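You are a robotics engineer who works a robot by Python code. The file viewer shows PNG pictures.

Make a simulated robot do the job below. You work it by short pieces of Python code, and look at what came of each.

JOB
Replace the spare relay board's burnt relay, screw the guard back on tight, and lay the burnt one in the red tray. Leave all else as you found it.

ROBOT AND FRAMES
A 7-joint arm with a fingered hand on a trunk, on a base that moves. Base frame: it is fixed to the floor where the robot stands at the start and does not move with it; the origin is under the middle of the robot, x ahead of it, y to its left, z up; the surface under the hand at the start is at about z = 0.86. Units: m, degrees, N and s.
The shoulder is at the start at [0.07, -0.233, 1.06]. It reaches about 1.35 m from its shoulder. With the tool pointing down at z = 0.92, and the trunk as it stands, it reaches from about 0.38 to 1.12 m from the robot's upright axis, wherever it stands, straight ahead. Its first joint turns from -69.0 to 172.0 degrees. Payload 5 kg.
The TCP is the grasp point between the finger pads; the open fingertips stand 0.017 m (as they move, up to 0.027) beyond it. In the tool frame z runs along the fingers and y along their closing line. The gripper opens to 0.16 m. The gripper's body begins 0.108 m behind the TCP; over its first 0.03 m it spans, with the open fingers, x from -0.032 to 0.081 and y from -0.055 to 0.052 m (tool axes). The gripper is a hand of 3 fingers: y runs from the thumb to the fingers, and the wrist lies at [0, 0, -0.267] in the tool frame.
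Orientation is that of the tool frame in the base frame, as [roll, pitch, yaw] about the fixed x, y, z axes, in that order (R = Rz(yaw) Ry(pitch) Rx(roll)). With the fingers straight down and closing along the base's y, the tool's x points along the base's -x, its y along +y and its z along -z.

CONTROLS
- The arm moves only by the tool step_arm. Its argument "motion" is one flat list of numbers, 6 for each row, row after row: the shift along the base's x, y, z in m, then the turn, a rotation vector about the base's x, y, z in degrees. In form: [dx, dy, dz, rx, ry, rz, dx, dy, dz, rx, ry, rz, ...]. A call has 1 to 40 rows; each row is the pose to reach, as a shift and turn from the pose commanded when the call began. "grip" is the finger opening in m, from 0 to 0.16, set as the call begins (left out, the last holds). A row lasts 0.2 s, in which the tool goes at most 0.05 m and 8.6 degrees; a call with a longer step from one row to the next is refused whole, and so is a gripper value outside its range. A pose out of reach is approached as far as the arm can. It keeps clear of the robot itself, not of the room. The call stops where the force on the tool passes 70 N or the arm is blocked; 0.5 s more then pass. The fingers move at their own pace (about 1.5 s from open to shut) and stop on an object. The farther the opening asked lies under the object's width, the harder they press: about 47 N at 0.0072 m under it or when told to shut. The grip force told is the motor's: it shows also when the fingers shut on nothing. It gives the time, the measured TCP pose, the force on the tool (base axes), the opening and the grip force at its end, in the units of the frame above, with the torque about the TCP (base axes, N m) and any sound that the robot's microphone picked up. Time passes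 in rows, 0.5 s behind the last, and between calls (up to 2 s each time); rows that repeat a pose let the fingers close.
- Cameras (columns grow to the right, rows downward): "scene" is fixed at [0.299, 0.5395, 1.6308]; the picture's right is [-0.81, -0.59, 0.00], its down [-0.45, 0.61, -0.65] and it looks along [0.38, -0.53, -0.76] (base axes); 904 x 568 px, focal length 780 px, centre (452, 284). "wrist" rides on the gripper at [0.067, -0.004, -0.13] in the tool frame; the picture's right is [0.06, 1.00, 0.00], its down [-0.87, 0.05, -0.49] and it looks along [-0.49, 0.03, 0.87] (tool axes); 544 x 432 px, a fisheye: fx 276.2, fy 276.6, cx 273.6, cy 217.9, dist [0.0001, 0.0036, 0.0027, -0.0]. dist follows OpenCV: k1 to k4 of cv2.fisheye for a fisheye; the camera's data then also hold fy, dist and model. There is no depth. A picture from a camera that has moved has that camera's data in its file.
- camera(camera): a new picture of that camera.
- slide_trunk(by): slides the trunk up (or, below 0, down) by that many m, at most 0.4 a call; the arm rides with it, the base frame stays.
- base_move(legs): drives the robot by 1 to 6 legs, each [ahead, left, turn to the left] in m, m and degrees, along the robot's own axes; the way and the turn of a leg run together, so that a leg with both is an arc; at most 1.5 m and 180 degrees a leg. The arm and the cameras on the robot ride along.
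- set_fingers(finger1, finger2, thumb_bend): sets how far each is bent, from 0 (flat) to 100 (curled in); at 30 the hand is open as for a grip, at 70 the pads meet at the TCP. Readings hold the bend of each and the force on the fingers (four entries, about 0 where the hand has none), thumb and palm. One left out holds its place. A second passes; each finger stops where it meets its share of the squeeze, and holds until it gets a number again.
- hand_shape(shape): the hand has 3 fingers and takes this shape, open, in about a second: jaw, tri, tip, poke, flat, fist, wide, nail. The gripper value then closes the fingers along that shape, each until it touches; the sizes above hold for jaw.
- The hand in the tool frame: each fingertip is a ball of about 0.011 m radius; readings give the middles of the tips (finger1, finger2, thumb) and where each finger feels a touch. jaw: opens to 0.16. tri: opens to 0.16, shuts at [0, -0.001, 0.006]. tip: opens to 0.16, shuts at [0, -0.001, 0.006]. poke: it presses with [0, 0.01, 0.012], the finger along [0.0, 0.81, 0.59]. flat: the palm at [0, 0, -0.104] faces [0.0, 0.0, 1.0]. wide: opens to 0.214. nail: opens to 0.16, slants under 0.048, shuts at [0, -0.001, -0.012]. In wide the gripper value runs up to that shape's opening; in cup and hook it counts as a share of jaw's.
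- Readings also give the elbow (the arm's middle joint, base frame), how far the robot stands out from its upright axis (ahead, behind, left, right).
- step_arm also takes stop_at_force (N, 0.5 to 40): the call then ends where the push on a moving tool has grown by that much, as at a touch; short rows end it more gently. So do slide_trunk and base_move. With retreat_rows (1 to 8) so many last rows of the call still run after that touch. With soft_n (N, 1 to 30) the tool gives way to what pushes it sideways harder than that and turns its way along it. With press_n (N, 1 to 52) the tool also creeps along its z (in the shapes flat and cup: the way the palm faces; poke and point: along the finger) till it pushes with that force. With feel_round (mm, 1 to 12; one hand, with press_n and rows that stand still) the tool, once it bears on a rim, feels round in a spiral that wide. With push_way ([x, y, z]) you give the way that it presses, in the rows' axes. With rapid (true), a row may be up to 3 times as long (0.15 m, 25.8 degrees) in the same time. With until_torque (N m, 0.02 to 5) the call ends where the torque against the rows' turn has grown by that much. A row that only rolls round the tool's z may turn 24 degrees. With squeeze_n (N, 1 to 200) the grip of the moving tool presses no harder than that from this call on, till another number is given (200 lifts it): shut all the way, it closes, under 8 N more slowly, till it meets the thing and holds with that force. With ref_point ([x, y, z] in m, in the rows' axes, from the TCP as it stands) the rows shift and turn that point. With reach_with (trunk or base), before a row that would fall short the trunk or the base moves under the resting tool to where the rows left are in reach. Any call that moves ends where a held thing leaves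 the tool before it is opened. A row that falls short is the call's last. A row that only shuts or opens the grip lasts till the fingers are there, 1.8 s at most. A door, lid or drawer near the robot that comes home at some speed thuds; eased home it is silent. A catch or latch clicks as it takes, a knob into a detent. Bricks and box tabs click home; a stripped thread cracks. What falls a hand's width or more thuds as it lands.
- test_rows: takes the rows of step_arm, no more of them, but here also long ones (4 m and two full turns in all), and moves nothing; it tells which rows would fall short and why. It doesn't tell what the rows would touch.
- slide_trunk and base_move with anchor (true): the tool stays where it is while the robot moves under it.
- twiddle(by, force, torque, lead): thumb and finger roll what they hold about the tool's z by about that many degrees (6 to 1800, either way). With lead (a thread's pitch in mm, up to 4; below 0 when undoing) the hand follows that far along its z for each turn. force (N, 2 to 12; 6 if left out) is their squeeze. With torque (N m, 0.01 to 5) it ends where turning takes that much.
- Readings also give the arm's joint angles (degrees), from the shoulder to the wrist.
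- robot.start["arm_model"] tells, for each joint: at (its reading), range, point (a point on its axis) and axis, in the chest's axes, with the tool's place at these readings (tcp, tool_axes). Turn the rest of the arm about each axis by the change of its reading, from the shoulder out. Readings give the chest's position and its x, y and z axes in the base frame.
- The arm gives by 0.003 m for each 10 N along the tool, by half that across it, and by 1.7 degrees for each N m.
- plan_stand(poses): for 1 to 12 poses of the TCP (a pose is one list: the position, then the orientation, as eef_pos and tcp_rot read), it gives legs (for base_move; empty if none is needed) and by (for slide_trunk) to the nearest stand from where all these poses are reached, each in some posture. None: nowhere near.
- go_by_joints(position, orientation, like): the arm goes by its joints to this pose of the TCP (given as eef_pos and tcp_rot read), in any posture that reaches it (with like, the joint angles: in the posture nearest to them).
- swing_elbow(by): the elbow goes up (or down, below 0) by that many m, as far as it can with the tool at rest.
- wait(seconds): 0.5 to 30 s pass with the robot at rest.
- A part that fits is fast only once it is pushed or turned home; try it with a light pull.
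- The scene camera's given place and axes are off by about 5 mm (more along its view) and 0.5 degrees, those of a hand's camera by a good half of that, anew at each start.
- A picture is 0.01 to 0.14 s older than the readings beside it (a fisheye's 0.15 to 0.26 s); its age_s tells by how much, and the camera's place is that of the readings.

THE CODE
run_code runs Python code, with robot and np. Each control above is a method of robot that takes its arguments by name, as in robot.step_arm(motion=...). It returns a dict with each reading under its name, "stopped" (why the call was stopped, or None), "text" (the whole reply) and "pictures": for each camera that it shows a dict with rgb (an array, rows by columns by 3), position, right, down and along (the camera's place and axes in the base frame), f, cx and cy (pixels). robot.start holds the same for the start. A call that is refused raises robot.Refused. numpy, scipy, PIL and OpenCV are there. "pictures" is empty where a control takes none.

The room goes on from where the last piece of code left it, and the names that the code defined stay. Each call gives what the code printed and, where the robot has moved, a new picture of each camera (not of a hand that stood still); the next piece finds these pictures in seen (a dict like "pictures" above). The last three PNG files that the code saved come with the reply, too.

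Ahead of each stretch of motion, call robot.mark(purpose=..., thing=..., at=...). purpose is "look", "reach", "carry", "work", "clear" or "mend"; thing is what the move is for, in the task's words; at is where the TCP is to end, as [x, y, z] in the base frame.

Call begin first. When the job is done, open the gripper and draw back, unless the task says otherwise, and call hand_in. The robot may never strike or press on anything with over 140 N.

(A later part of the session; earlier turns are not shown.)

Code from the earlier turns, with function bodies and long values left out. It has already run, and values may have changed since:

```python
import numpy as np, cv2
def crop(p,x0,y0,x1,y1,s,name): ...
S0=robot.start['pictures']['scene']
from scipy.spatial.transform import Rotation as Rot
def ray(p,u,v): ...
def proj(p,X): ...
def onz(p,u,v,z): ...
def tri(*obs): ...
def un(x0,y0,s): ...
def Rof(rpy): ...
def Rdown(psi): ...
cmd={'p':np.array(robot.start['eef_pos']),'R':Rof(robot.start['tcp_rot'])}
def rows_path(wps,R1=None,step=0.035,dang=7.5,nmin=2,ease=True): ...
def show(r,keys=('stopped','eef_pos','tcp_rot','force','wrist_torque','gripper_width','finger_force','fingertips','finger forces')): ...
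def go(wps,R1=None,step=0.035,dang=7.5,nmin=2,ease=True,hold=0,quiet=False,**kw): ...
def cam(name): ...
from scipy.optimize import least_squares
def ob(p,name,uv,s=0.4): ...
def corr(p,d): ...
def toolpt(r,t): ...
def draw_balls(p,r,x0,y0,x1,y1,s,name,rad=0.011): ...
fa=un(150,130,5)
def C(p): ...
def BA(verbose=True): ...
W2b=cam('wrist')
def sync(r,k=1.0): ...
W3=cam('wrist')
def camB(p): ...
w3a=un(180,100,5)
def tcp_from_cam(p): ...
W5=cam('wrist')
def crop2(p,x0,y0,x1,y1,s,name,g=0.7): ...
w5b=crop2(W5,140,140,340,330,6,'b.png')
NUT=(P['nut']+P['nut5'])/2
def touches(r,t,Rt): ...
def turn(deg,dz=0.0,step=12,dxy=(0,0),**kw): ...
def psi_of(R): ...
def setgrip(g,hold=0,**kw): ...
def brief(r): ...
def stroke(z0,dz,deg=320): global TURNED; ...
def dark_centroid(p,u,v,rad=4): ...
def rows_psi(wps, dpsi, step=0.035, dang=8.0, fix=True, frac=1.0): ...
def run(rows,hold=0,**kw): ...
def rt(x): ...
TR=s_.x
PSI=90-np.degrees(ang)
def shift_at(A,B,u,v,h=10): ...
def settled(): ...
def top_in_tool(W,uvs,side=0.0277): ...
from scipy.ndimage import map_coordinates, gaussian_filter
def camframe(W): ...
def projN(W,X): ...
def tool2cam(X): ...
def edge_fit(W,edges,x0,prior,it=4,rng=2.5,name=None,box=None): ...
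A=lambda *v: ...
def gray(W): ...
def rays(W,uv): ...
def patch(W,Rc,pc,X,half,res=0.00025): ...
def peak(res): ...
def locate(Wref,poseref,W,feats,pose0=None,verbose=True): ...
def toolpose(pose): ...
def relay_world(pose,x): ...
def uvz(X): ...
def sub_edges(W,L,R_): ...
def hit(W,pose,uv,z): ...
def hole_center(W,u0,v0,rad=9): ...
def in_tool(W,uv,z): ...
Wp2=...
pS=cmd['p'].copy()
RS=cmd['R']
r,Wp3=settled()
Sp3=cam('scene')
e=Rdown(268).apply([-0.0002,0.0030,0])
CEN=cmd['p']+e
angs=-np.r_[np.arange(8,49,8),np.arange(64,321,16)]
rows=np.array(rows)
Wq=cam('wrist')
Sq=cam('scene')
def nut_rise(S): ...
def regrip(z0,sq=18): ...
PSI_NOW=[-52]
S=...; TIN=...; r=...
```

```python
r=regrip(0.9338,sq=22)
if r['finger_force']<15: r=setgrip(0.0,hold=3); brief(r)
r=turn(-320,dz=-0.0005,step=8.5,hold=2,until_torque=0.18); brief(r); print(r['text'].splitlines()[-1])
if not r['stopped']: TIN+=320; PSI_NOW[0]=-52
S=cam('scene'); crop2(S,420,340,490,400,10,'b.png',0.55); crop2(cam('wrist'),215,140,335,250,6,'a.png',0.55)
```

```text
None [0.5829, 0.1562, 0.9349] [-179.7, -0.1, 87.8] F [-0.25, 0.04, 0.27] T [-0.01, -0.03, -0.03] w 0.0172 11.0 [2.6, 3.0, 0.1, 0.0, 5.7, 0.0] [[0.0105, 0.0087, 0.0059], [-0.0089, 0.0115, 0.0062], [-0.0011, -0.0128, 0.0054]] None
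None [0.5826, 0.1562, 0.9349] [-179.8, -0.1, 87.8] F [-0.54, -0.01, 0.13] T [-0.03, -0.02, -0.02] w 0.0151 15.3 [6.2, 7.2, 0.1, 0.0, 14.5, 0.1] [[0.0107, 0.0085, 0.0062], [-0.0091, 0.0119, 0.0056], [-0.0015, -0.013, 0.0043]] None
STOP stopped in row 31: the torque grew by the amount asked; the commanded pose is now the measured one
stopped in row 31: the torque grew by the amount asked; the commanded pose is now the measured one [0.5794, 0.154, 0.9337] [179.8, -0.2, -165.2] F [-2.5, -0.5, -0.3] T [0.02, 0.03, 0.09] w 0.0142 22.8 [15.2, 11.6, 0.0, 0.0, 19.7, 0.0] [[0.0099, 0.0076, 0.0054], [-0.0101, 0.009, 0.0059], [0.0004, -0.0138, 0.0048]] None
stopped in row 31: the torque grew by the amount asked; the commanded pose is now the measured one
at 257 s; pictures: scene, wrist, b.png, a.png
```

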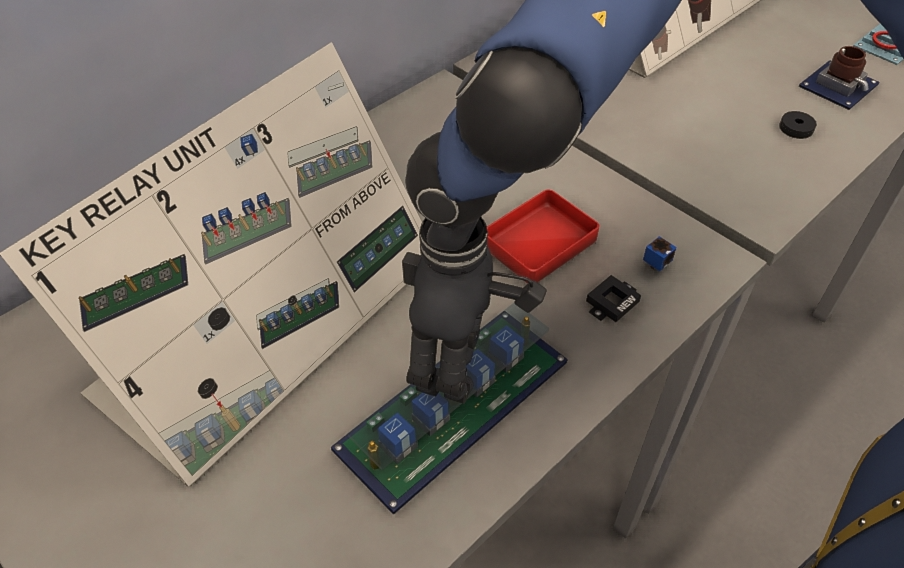

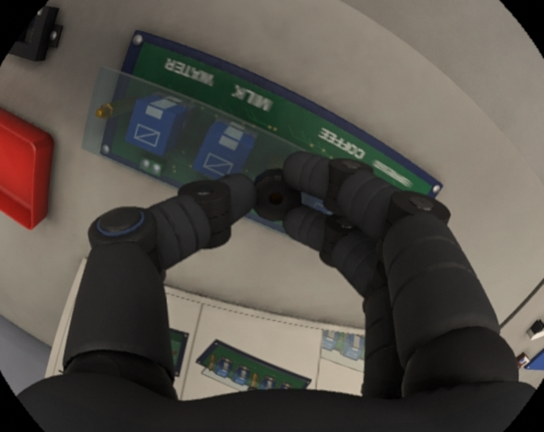

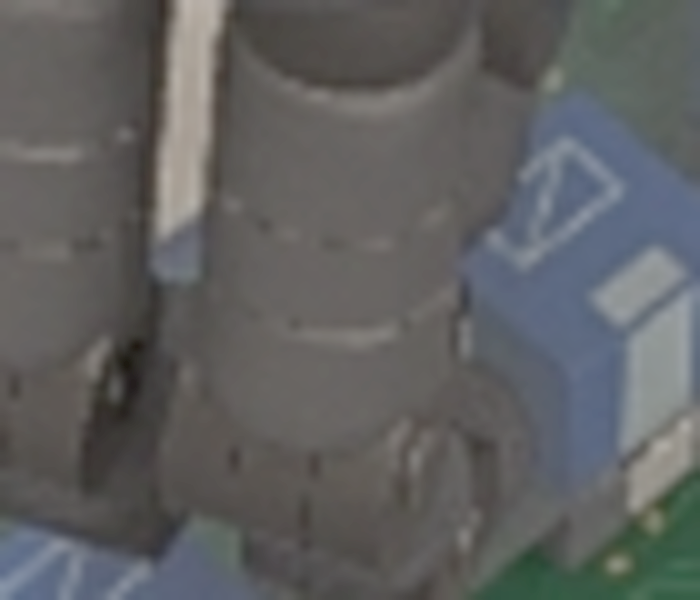

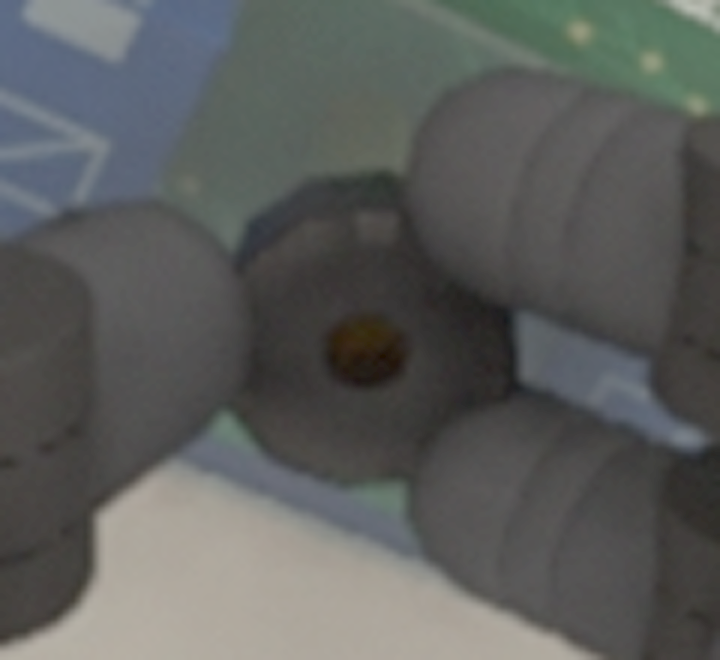

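```python
r,Wt0=settled(); brief(r); print(r['wrist_torque'])
r=turn(-24,step=1.5,hold=2,until_torque=0.19); brief(r); print(r['text'].splitlines()[-2:])
r,Wt1=settled(); brief(r)
crop2(np.hstack([Wt0['rgb'][140:250,215:335],Wt1['rgb'][140:250,215:335]]),0,0,240,110,6,'a.png',0.5)
```

```text
None [0.5794, 0.154, 0.9335] [179.8, -0.2, -165.2] F [-1.82, -0.08, -0.41] T [-0.03, 0.03, 0.09] w 0.0149 22.1 [14.4, 12.7, 0.0, 0.0, 19.8, 0.0] [[0.0098, 0.0084, 0.0064], [-0.01, 0.0097, 0.0049], [0.0004, -0.0131, 0.0041]] None
[-0.03, 0.03, 0.09]
STOP stopped in row 5: the torque grew by the amount asked; the commanded pose is now the measured one
stopped in row 5: the torque grew by the amount asked; the commanded pose is now the measured one [0.5792, 0.1538, 0.9334] [-179.9, -0.3, -171.3] F [-3.0, 0.3, 0.2] T [-0.01, 0.05, 0.22] w 0.0149 22.2 [16.4, 11.6, 0.1, 0.1, 19.7, 0.1] [[0.0101, 0.0083, 0.006], [-0.0091, 0.0098, 0.006], [0.0014, -0.0133, 0.0052]] None
['chest axes: [[1.0, 0.0, -0.0039], [0.0, 1.0, 0.0014], [0.0039, -0.0014, 1.0]]', 'stopped in row 5: the torque grew by the amount asked; the commanded pose is now the measured one']
None [0.5793, 0.1538, 0.9334] [-179.9, -0.3, -171.4] F [-2.94, 0.58, -0.12] T [0.01, 0.04, 0.21] w 0.0149 21.9 [16.5, 11.6, 0.0, 0.0, 19.7, 0.1] [[0.0098, 0.0079, 0.0063], [-0.0095, 0.009, 0.0061], [0.0008, -0.0134, 0.0051]] None
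at 260 s; pictures: scene, wrist, a.png
```

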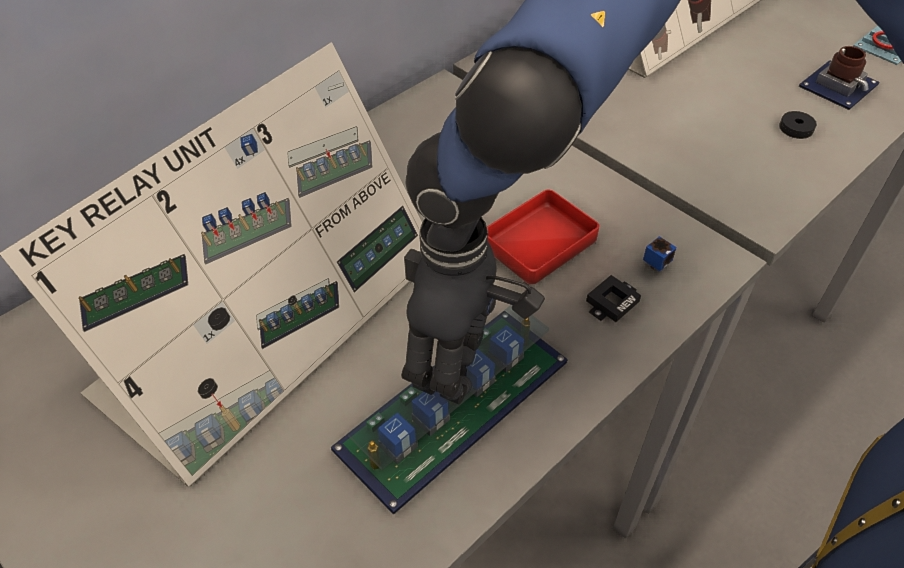

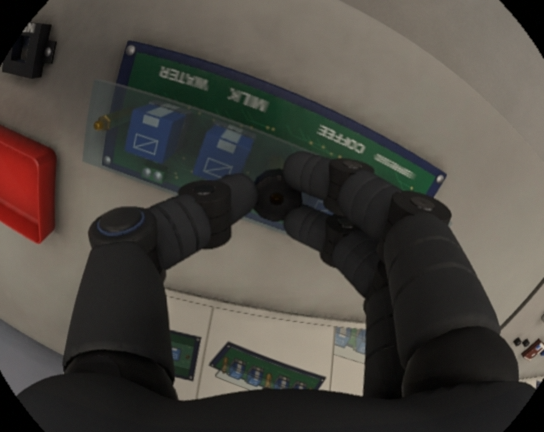

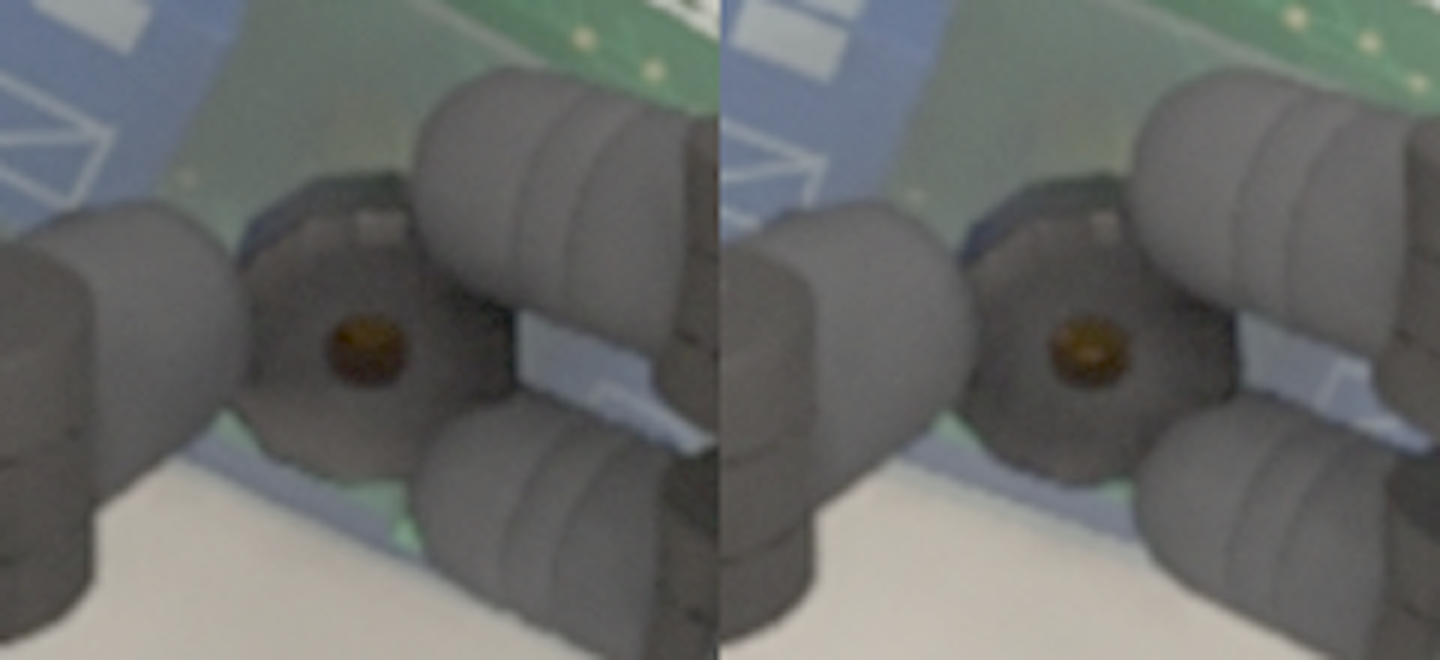

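```python
cmd['p']=np.array([0.5805,0.1545,0.9335]); cmd['R']=Rof(r['tcp_rot'])
robot.mark(purpose='clear',thing="guard's thumb nut",at=[0.58,0.155,0.97])
r=setgrip(0.044); brief(r)
r,Wt2=settled(); brief(r)
def poly_fit(W,uv0,z,name=None):
    q=C(W); c0=onz(q,*uv0,z); g=gaussian_filter(W['rgb'].astype(float).sum(2),0.6)
    th=np.radians(np.arange(0,360,2.)); rr=np.arange(0.0115,0.0150,0.00005); out=[]
    look=c0-q['position']; look[2]=0; look/=np.linalg.norm(look)
    for a_ in th:
        d=np.array([np.cos(a_),np.sin(a_),0])
        if d@look<-0.1: continue
        uv=np.array([proj(q,c0+d*x) for x in rr]); pr_=map_coordinates(g,[uv[:,1],uv[:,0]],order=3); gr=np.abs(np.gradient(pr_)); out.append((a_,rr[np.argmax(gr)],gr.max()))
    out=np.array(out); best=[]
    for ph in np.arange(0,30,0.5):
        m=1/np.cos(np.radians(((np.degrees(out[:,0])-ph)%30)-15))
        A_=np.c_[m,np.cos(out[:,0]),np.sin(out[:,0]),np.cos(2*out[:,0]),np.sin(2*out[:,0])]
        s_=least_squares(lambda x:(A_@x-out[:,1]*1000)/0.1,[13,0,0,0,0],loss='cauchy'); best.append((s_.cost,ph))
    best=np.array(best); return best[np.argmin(best[:,0]),1],round(best[:,0].min(),1),round(best[:,0].max(),1)
for n,W,uv in (('W2b',W2b,fa(630,238)),('W3',W3,w3a(486,484)),('W5 (after twiddle)',W5,w5b(836,309)),('Wt0',Wt0,(275.7,198)),('Wt1',Wt1,(276,198)),('Wt2',Wt2,(276,198))):
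    print(n,poly_fit(W,uv,0.9278))
crop2(np.hstack([W3['rgb'][140:250,215:335],Wt2['rgb'][140:250,215:335]]),0,0,240,110,6,'a.png',0.5)
```

```text
None [0.5798, 0.1537, 0.9335] [-179.9, -0.1, -171.8] F [-1.8, 0.24, 0.09] T [-0.01, -0.03, 0.0] w 0.0444 0.0 [0.0, 0.1, 0.0, 0.0, 0.0, 0.1] None None
None [0.5797, 0.1537, 0.9335] [179.9, -0.2, -171.7] F [-0.09, 0.0, -0.35] T [-0.01, 0.04, -0.01] w 0.0443 0.1 [0.1, 0.0, 0.0, 0.0, 0.0, 0.1] None None
W2b (np.float64(19.5), np.float64(61.4), np.float64(89.1))
W3 (np.float64(19.0), np.float64(36.6), np.float64(86.7))
W5 (after twiddle) (np.float64(17.5), np.float64(38.0), np.float64(69.8))
Wt0 (np.float64(7.0), np.float64(115.9), np.float64(138.0))
Wt1 (np.float64(17.0), np.float64(114.6), np.float64(134.5))
Wt2 (np.float64(7.5), np.float64(18.2), np.float64(78.5))
at 262 s; pictures: scene, wrist, a.png
```

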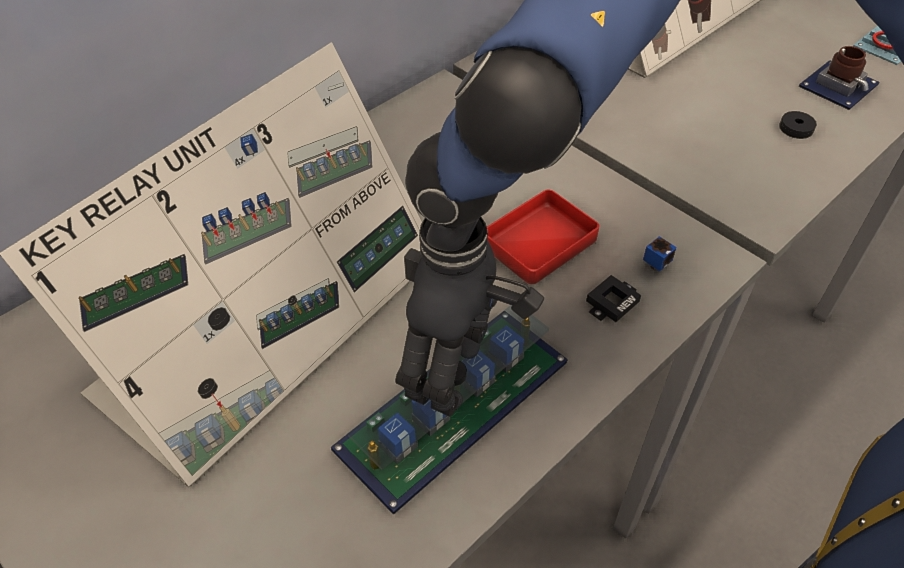

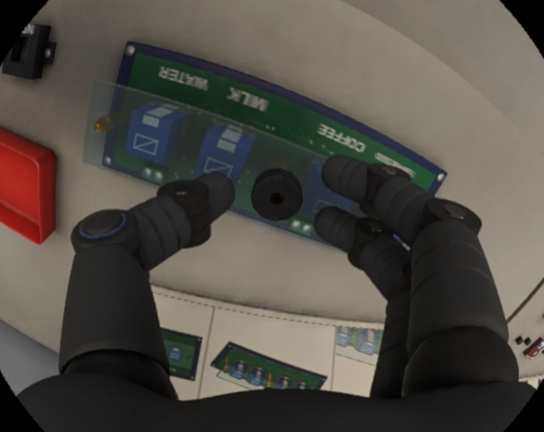

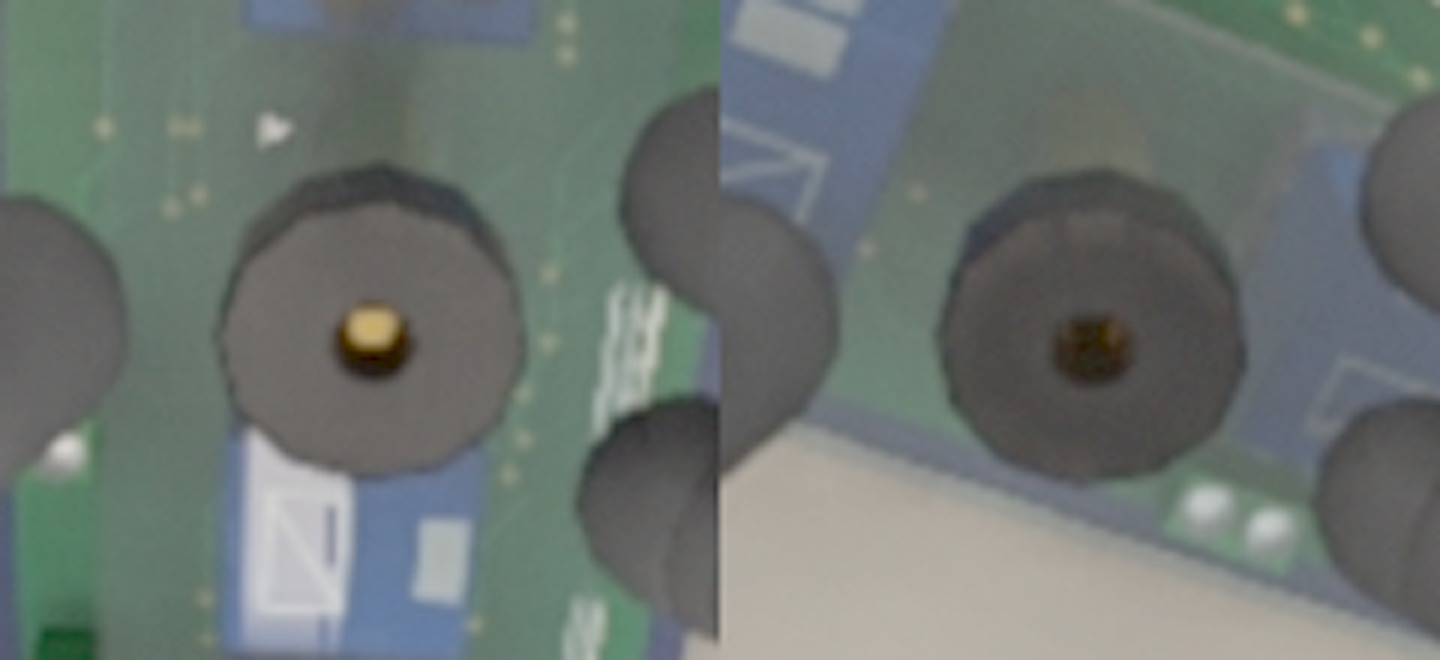

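```python
cmd['p']=np.array([0.5800,0.1540,0.9335]); cmd['R']=Rof([180,-0.15,-171.7])
Bp=np.array([0.4918,-0.1729,0.8925])
robot.mark(purpose='reach',thing='burnt relay',at=[float(x) for x in Bp])
rows=rows_path([[0.58,0.154,1.0],[Bp[0],Bp[1],0.99],[Bp[0],Bp[1],0.925]],Rdown(PSI-90),step=0.035)
tt=robot.test_rows(motion=[float(x) for x in rows.ravel()])['text']; print(tt)
if tt.startswith('every'):
    r=run(rows); brief(r)
    r,Wb3=settled(); Sb3=cam('scene'); print(tcp_from_cam(Wb3)[0],cmd['p'])
    fb=crop2(Wb3,215,120,345,250,7,'a.png',0.6)
    crop2(np.hstack([S0['rgb'][345:400,425:485],Sb3['rgb'][345:400,425:485]]),0,0,120,55,13,'b.png',0.55)
    print('nut shift',shift_at(S0,Sb3,453.7,371,h=7),'pinR',shift_at(S0,Sb3,526,320,h=4),'guard corner',shift_at(S0,Sb3,515,303,h=4),shift_at(S0,Sb3,549,329,h=4))
```

```text
every row is in reach
fingertips at the last pose, as now bent (base frame): [[0.484, -0.138, 0.919], [0.514, -0.143, 0.919], [0.487, -0.206, 0.92]]
None [0.4923, -0.1727, 0.9249] [-179.8, -0.2, 169.8] F [0.4, 0.0, -0.2] T [0.04, -0.01, 0.02] w 0.0443 0.0 [0.0, 0.0, 0.0, 0.0, 0.0, 0.0] None None
[ 0.4925 -0.1717  0.923 ] [ 0.4918 -0.1729  0.925 ]
nut shift (array([0., 0.]), 0.993) pinR (array([ 0.   , -0.125]), 0.983) guard corner (array([-0.375, -0.125]), 0.989) (array([-0.5,  0. ]), 0.976)
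at 266 s; pictures: scene, wrist, a.png, b.png
```

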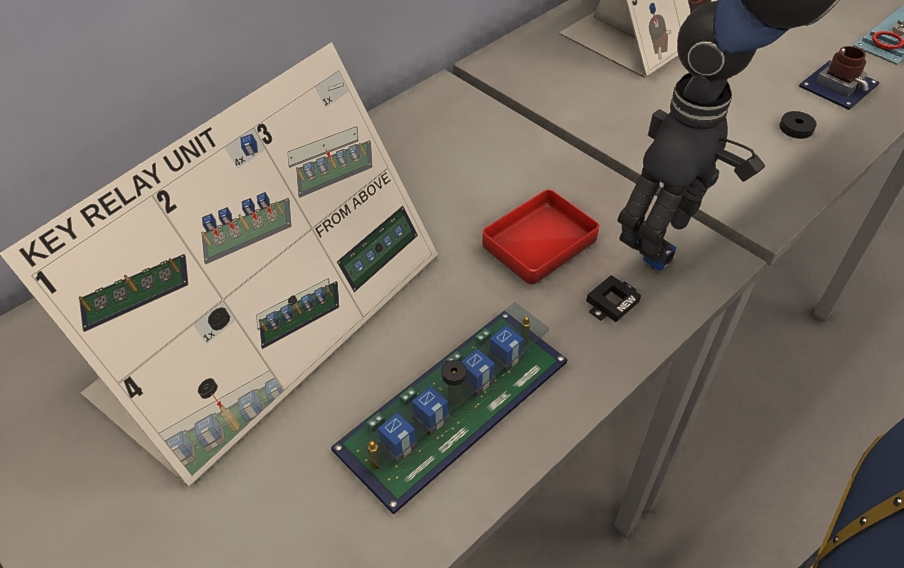

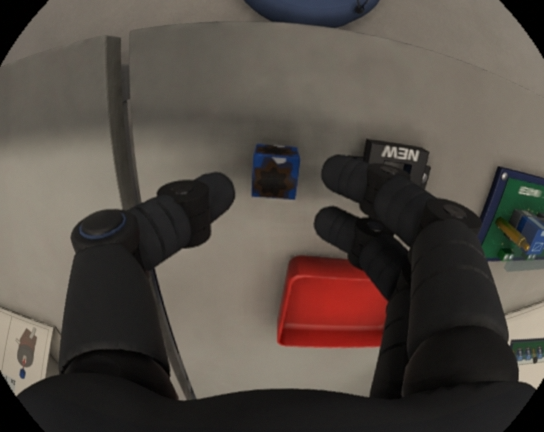

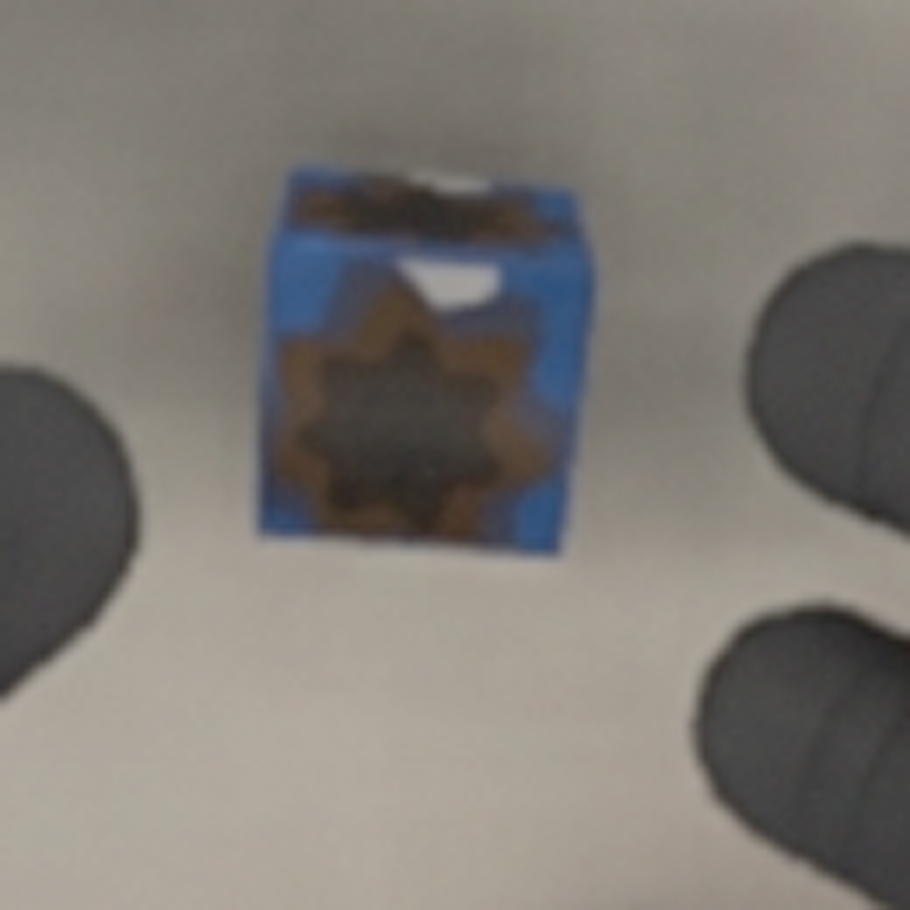

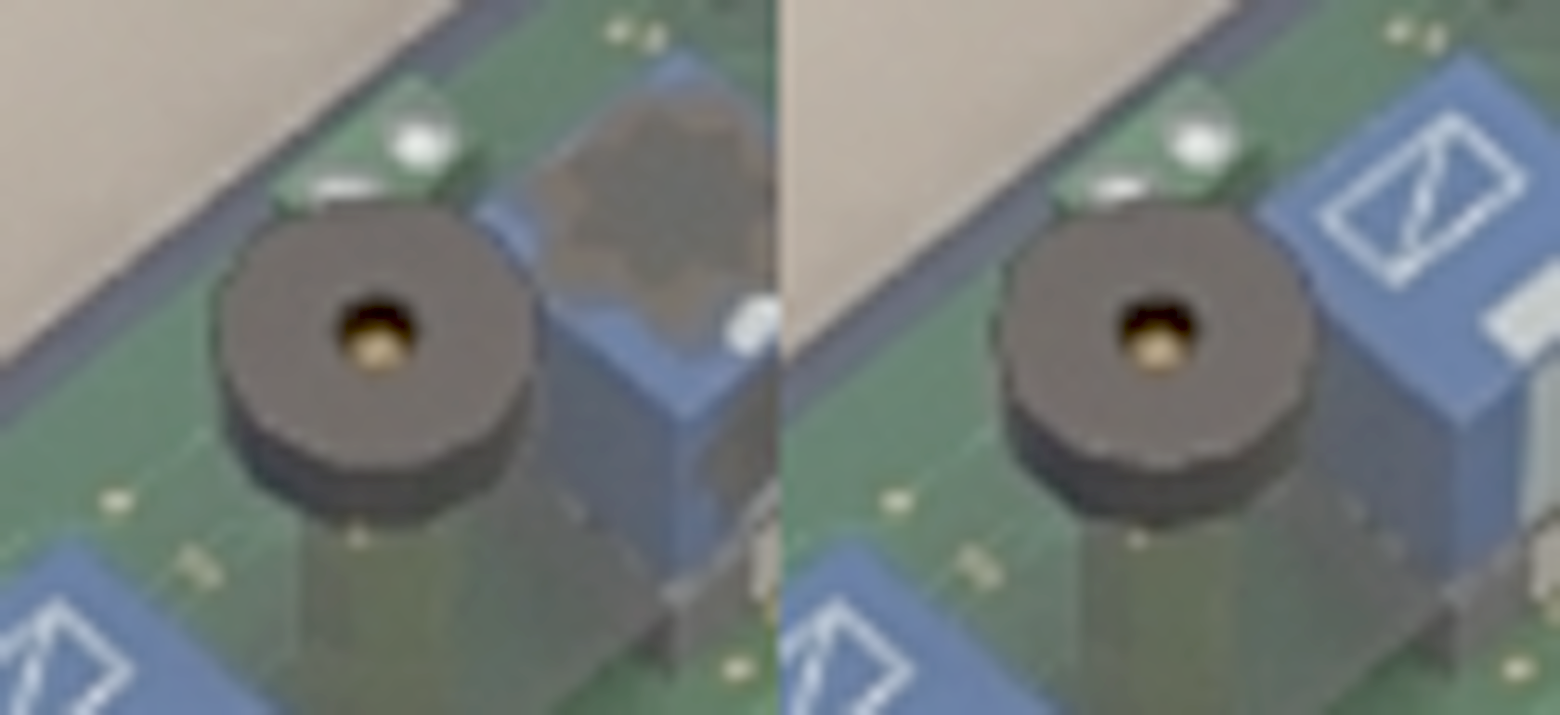

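```python
c_,a1,a2=top_in_tool(Wb3,[fb(*uv) for uv in [(271,228),(597,250),(561,554),(258,535)]]); print(c_,a1,a2)
t,Rt=tcp_from_cam(Wb3); d=onz(C(Wb3),*fb(421,393),0.8955)-t; dt=Rt.inv().apply(d); print(dt)
sh=Rt.apply([dt[0]+0.0003,dt[1]-0.0005,0]); tg=np.array([cmd['p'][0]+sh[0],cmd['p'][1]+sh[1],0.8940]); print(tg)
r=go([[tg[0],tg[1],0.912],tg],step=0.01,grip=0.038,stop_at_force=4,quiet=True); brief(r)
if not r['stopped']:
    r=setgrip(0.0,hold=6,squeeze_n=18); brief(r)
    r,Wb4=settled(); brief(r); crop2(Wb4,215,140,335,250,7,'a.png',0.6)
```

```text
[ 0.0034 -0.0011  0.0266] 0.29 0.75
[ 0.0033 -0.0012  0.0275]
[ 0.488  -0.1739  0.894 ]
None [0.4888, -0.1747, 0.8948] [-179.8, -0.2, 169.8] F [-0.3, -0.8, -0.4] T [0.0, -0.04, -0.01] w 0.0395 0.0 [0.0, 0.0, 0.1, 0.0, 0.0, 0.0] None None
None [0.4892, -0.1746, 0.895] [-179.8, -0.1, 169.8] F [0.11, 0.08, 0.15] T [0.0, -0.03, -0.03] w 0.026 18.3 [7.0, 6.8, 0.0, 0.0, 14.7, 0.0] [[0.0113, 0.0145, 0.0062], [-0.0151, 0.014, 0.0054], [-0.0002, -0.0142, 0.0044]] None
None [0.4892, -0.1746, 0.895] [-179.8, -0.1, 169.8] F [0.38, 0.2, -0.03] T [-0.01, 0.0, -0.04] w 0.026 18.1 [7.1, 6.9, 0.0, 0.0, 14.6, 0.1] [[0.0103, 0.0156, 0.0064], [-0.0147, 0.0141, 0.0046], [-0.0002, -0.0142, 0.0046]] None
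at 271 s; pictures: scene, wrist, a.png
```

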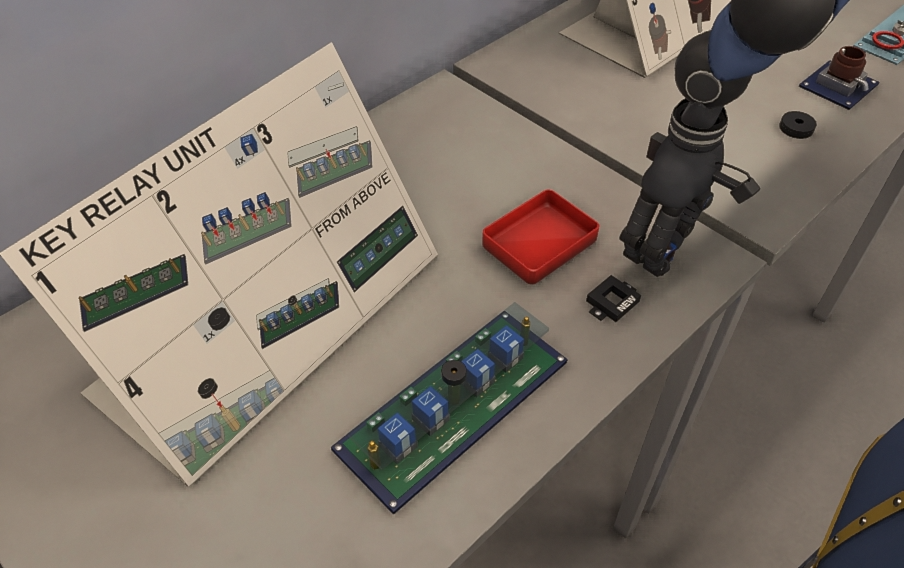

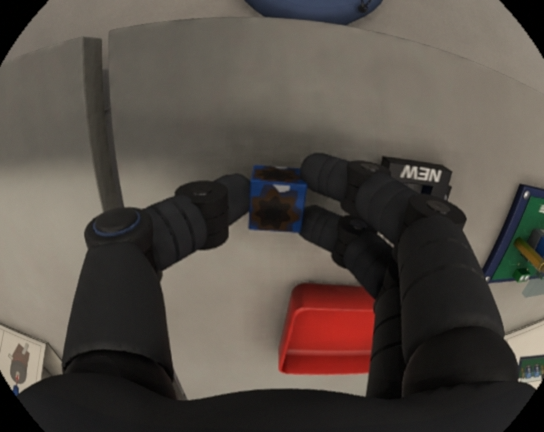

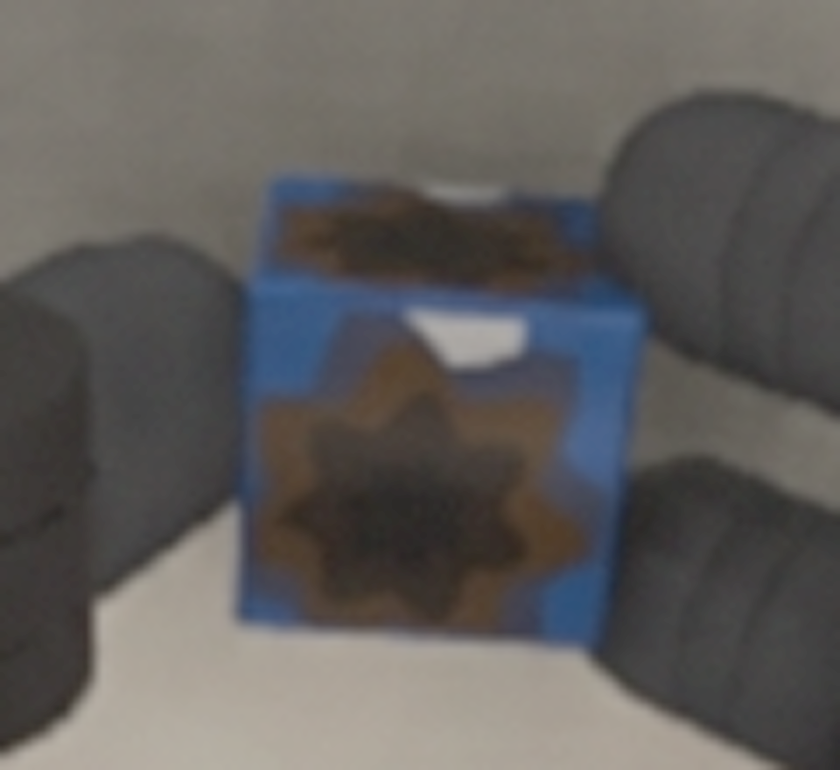

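```python
Ut=np.array([np.sin(TR[3]),np.cos(TR[3]),0]); Tp=np.array([TR[0],TR[1],0.897])-0.005*Ut
robot.mark(purpose='carry',thing='burnt relay',at=[float(x) for x in Tp])
r=go([[cmd['p'][0],cmd['p'][1],0.965],[Tp[0],Tp[1],0.965],[Tp[0],Tp[1],0.912]],Rdown(-np.degrees(TR[3])),step=0.025,quiet=True); brief(r)
if not r['stopped']:
    r=go([[Tp[0],Tp[1],0.890]],step=0.002,ease=False,stop_at_force=2.5,quiet=True); brief(r)
    r,Wb5=settled(); brief(r); crop2(cam('scene'),470,170,620,300,7,'b.png')
```

```text
None [0.6364, -0.1225, 0.912] [-179.8, 0.0, 166.9] F [0.8, 0.1, -1.2] T [-0.01, -0.01, 0.02] w 0.0257 18.0 [7.4, 6.9, 0.0, 0.0, 14.6, 0.1] [[0.0108, 0.0151, 0.006], [-0.0146, 0.0136, 0.0051], [-0.0008, -0.0137, 0.0041]] None
stopped in row 10: the force on the tool changed by as much as was asked; the commanded pose now lies on the row's line, as far along as the tool got [0.6375, -0.1239, 0.8977] [-179.9, 0.0, 166.9] F [-0.2, 0.5, 1.0] T [0.02, 0.0, 0.01] w 0.026 18.2 [8.0, 6.9, 0.0, 0.0, 15.3, 0.0] [[0.0107, 0.0155, 0.0056], [-0.0146, 0.0142, 0.0066], [-0.0005, -0.0141, 0.0045]] None
None [0.6374, -0.1239, 0.8977] [-179.8, 0.0, 166.9] F [-0.48, 0.15, 1.45] T [0.0, -0.03, 0.01] w 0.026 18.1 [8.0, 6.8, 0.0, 0.0, 15.4, 0.1] [[0.0105, 0.0145, 0.007], [-0.015, 0.0135, 0.0062], [0.0004, -0.0141, 0.0039]] None
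at 277 s; pictures: scene, wrist, b.png
```

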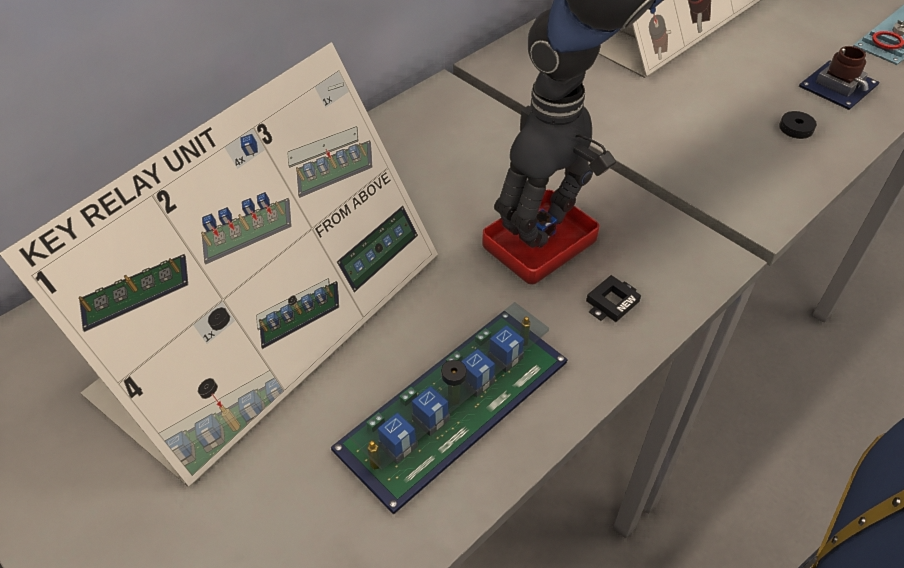

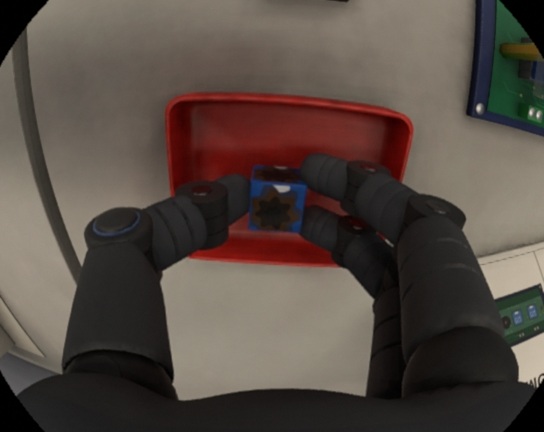

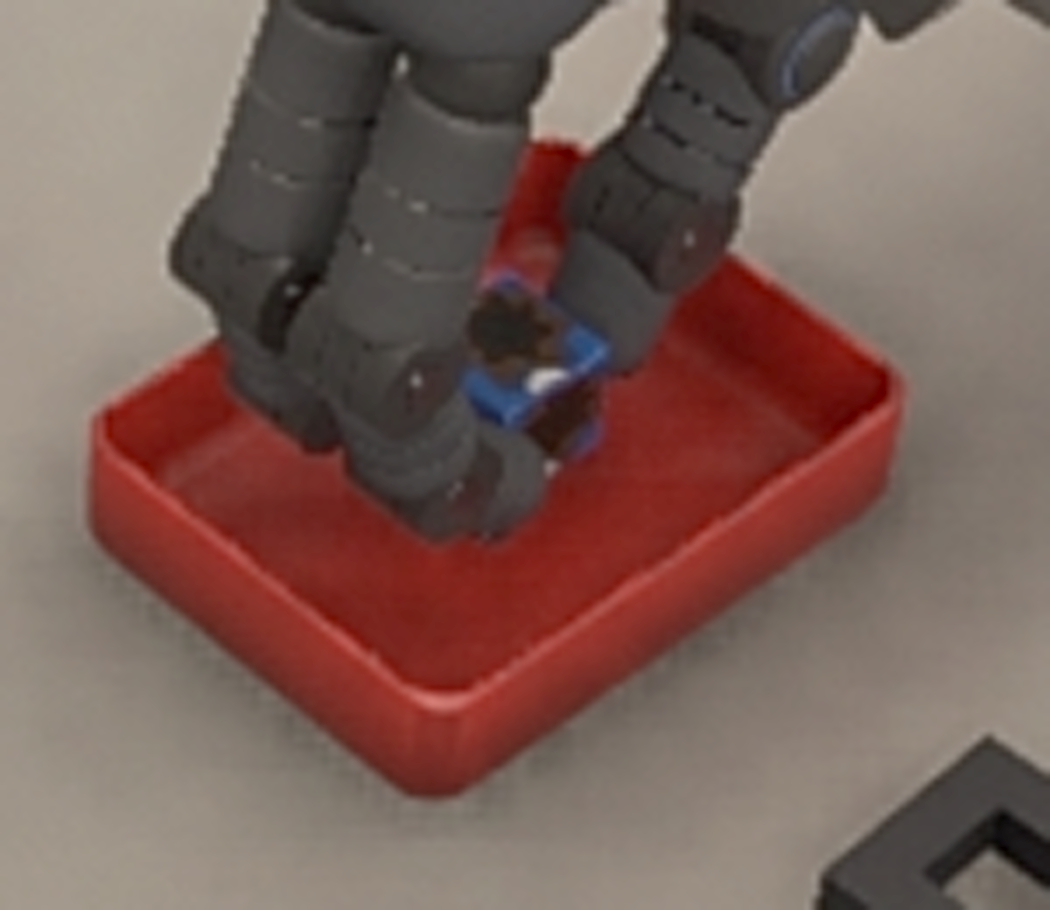

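```python
cmd['p']=np.array([Tp[0],Tp[1],0.8975]); cmd['R']=Rdown(-np.degrees(TR[3]))
robot.mark(purpose='clear',thing='burnt relay',at=[0.64,-0.21,1.05])
r=setgrip(0.042); brief(r)
r=go([cmd['p']+[0,0,0.04]],step=0.02,quiet=True); brief(r)
r=go([[cmd['p'][0],cmd['p'][1],1.0],[0.645,-0.21,1.05]],Rdown(0),grip=0.16,quiet=True); brief(r)
r,We=settled(); Se=cam('scene')
crop2(Se,320,170,660,520,4,'a.png',0.8)
for n,uv in {'tray near':(533,278),'tray right':(597,226),'tray left':(485,238),'holder':(597,313),'board L':(338,448),'board R':(561,358),'card':(190,478),'card top':(330,48),'nut':(454,371),'other nut':(798,124)}.items(): print(n,shift_at(S0,Se,*uv,h=6))
```

```text
None [0.6374, -0.1239, 0.8972] [-179.8, 0.0, 166.9] F [-0.01, -0.16, 0.73] T [0.02, 0.06, -0.02] w 0.0432 0.1 [0.0, 0.0, 0.1, 0.0, 0.0, 0.0] None None
None [0.6372, -0.1235, 0.9376] [-179.9, 0.0, 166.9] F [0.0, -0.5, 0.9] T [-0.02, -0.04, -0.01] w 0.0435 0.1 [0.0, 0.1, 0.0, 0.0, 0.1, 0.1] None None
None [0.6456, -0.2088, 1.0494] [-179.8, -0.1, -180.0] F [-0.1, 0.8, -0.3] T [-0.02, -0.02, -0.01] w 0.1594 0.0 [0.0, 0.1, 0.0, 0.0, 0.1, 0.0] None None
tray near (array([-0.125,  0.125]), 0.991)
tray right (array([-0.125,  0.   ]), 0.996)
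tray left (array([-0.125,  0.125]), 0.992)
holder (array([0., 0.]), 0.998)
board L (array([0., 0.]), 0.999)
board R (array([0., 0.]), 0.999)
card (array([0., 0.]), 0.997)
card top (array([0., 0.]), 0.998)
nut (array([0., 0.]), 0.994)
other nut (array([0., 0.]), 0.996)
at 281 s; pictures: scene, wrist, a.png
```

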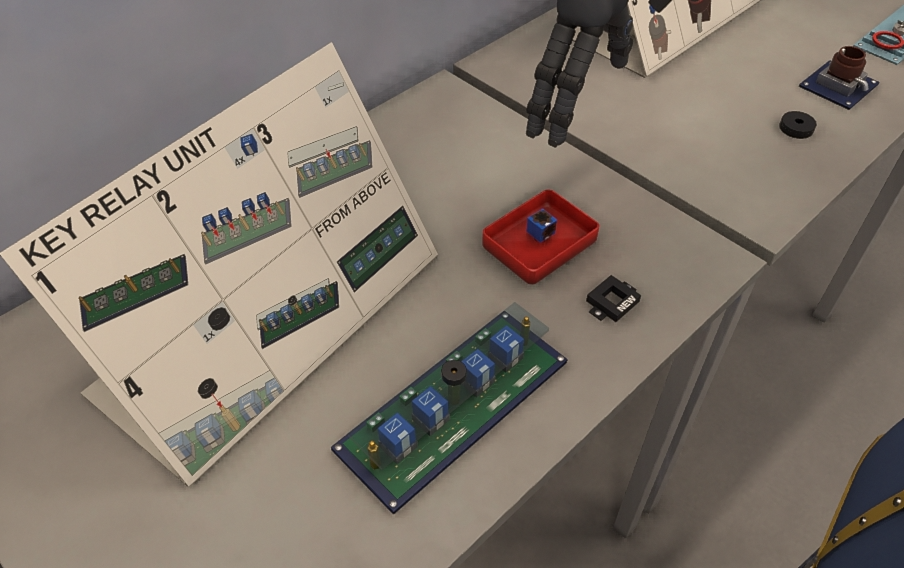

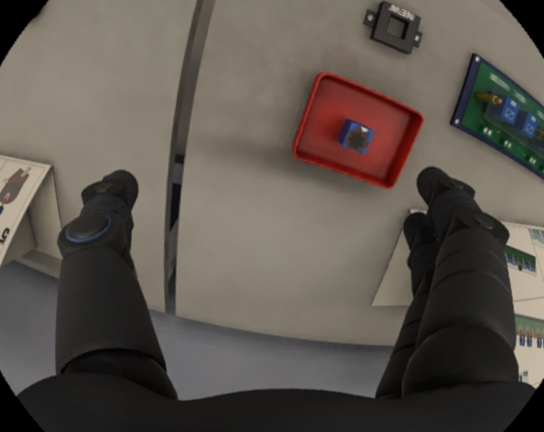

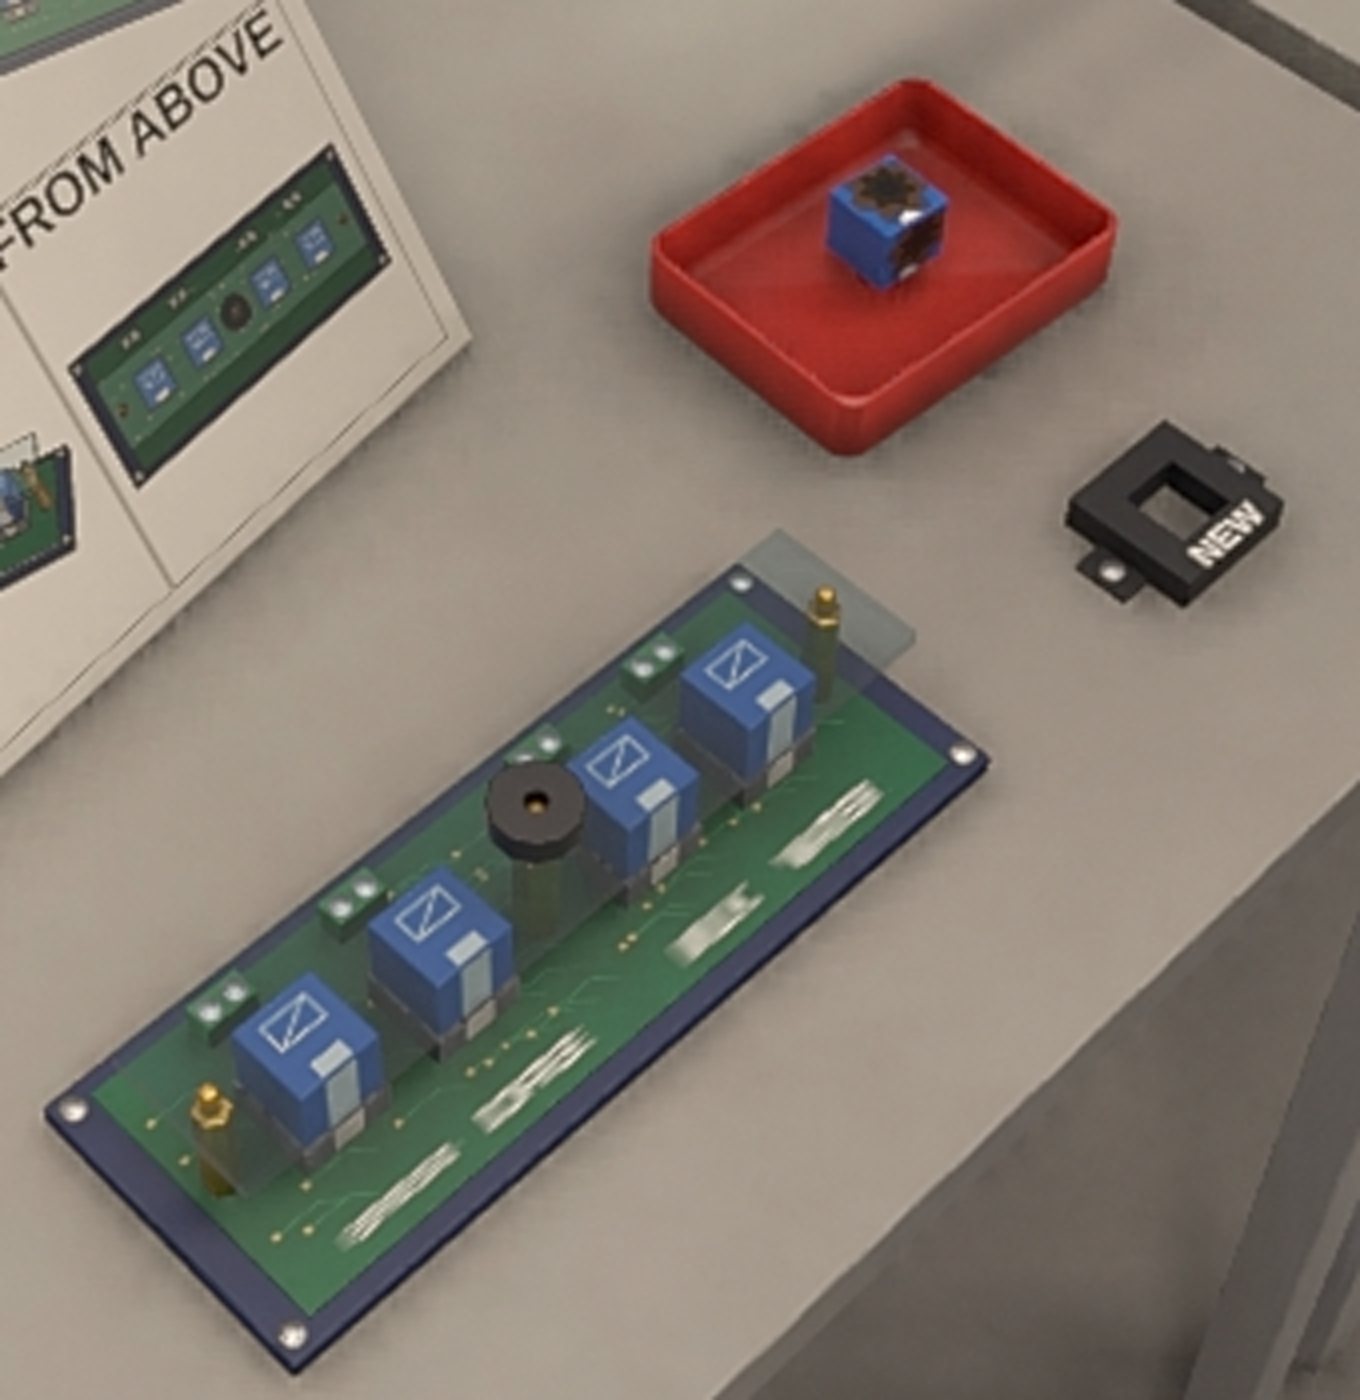

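Request:
hand_in()

```text
Handed in.
```

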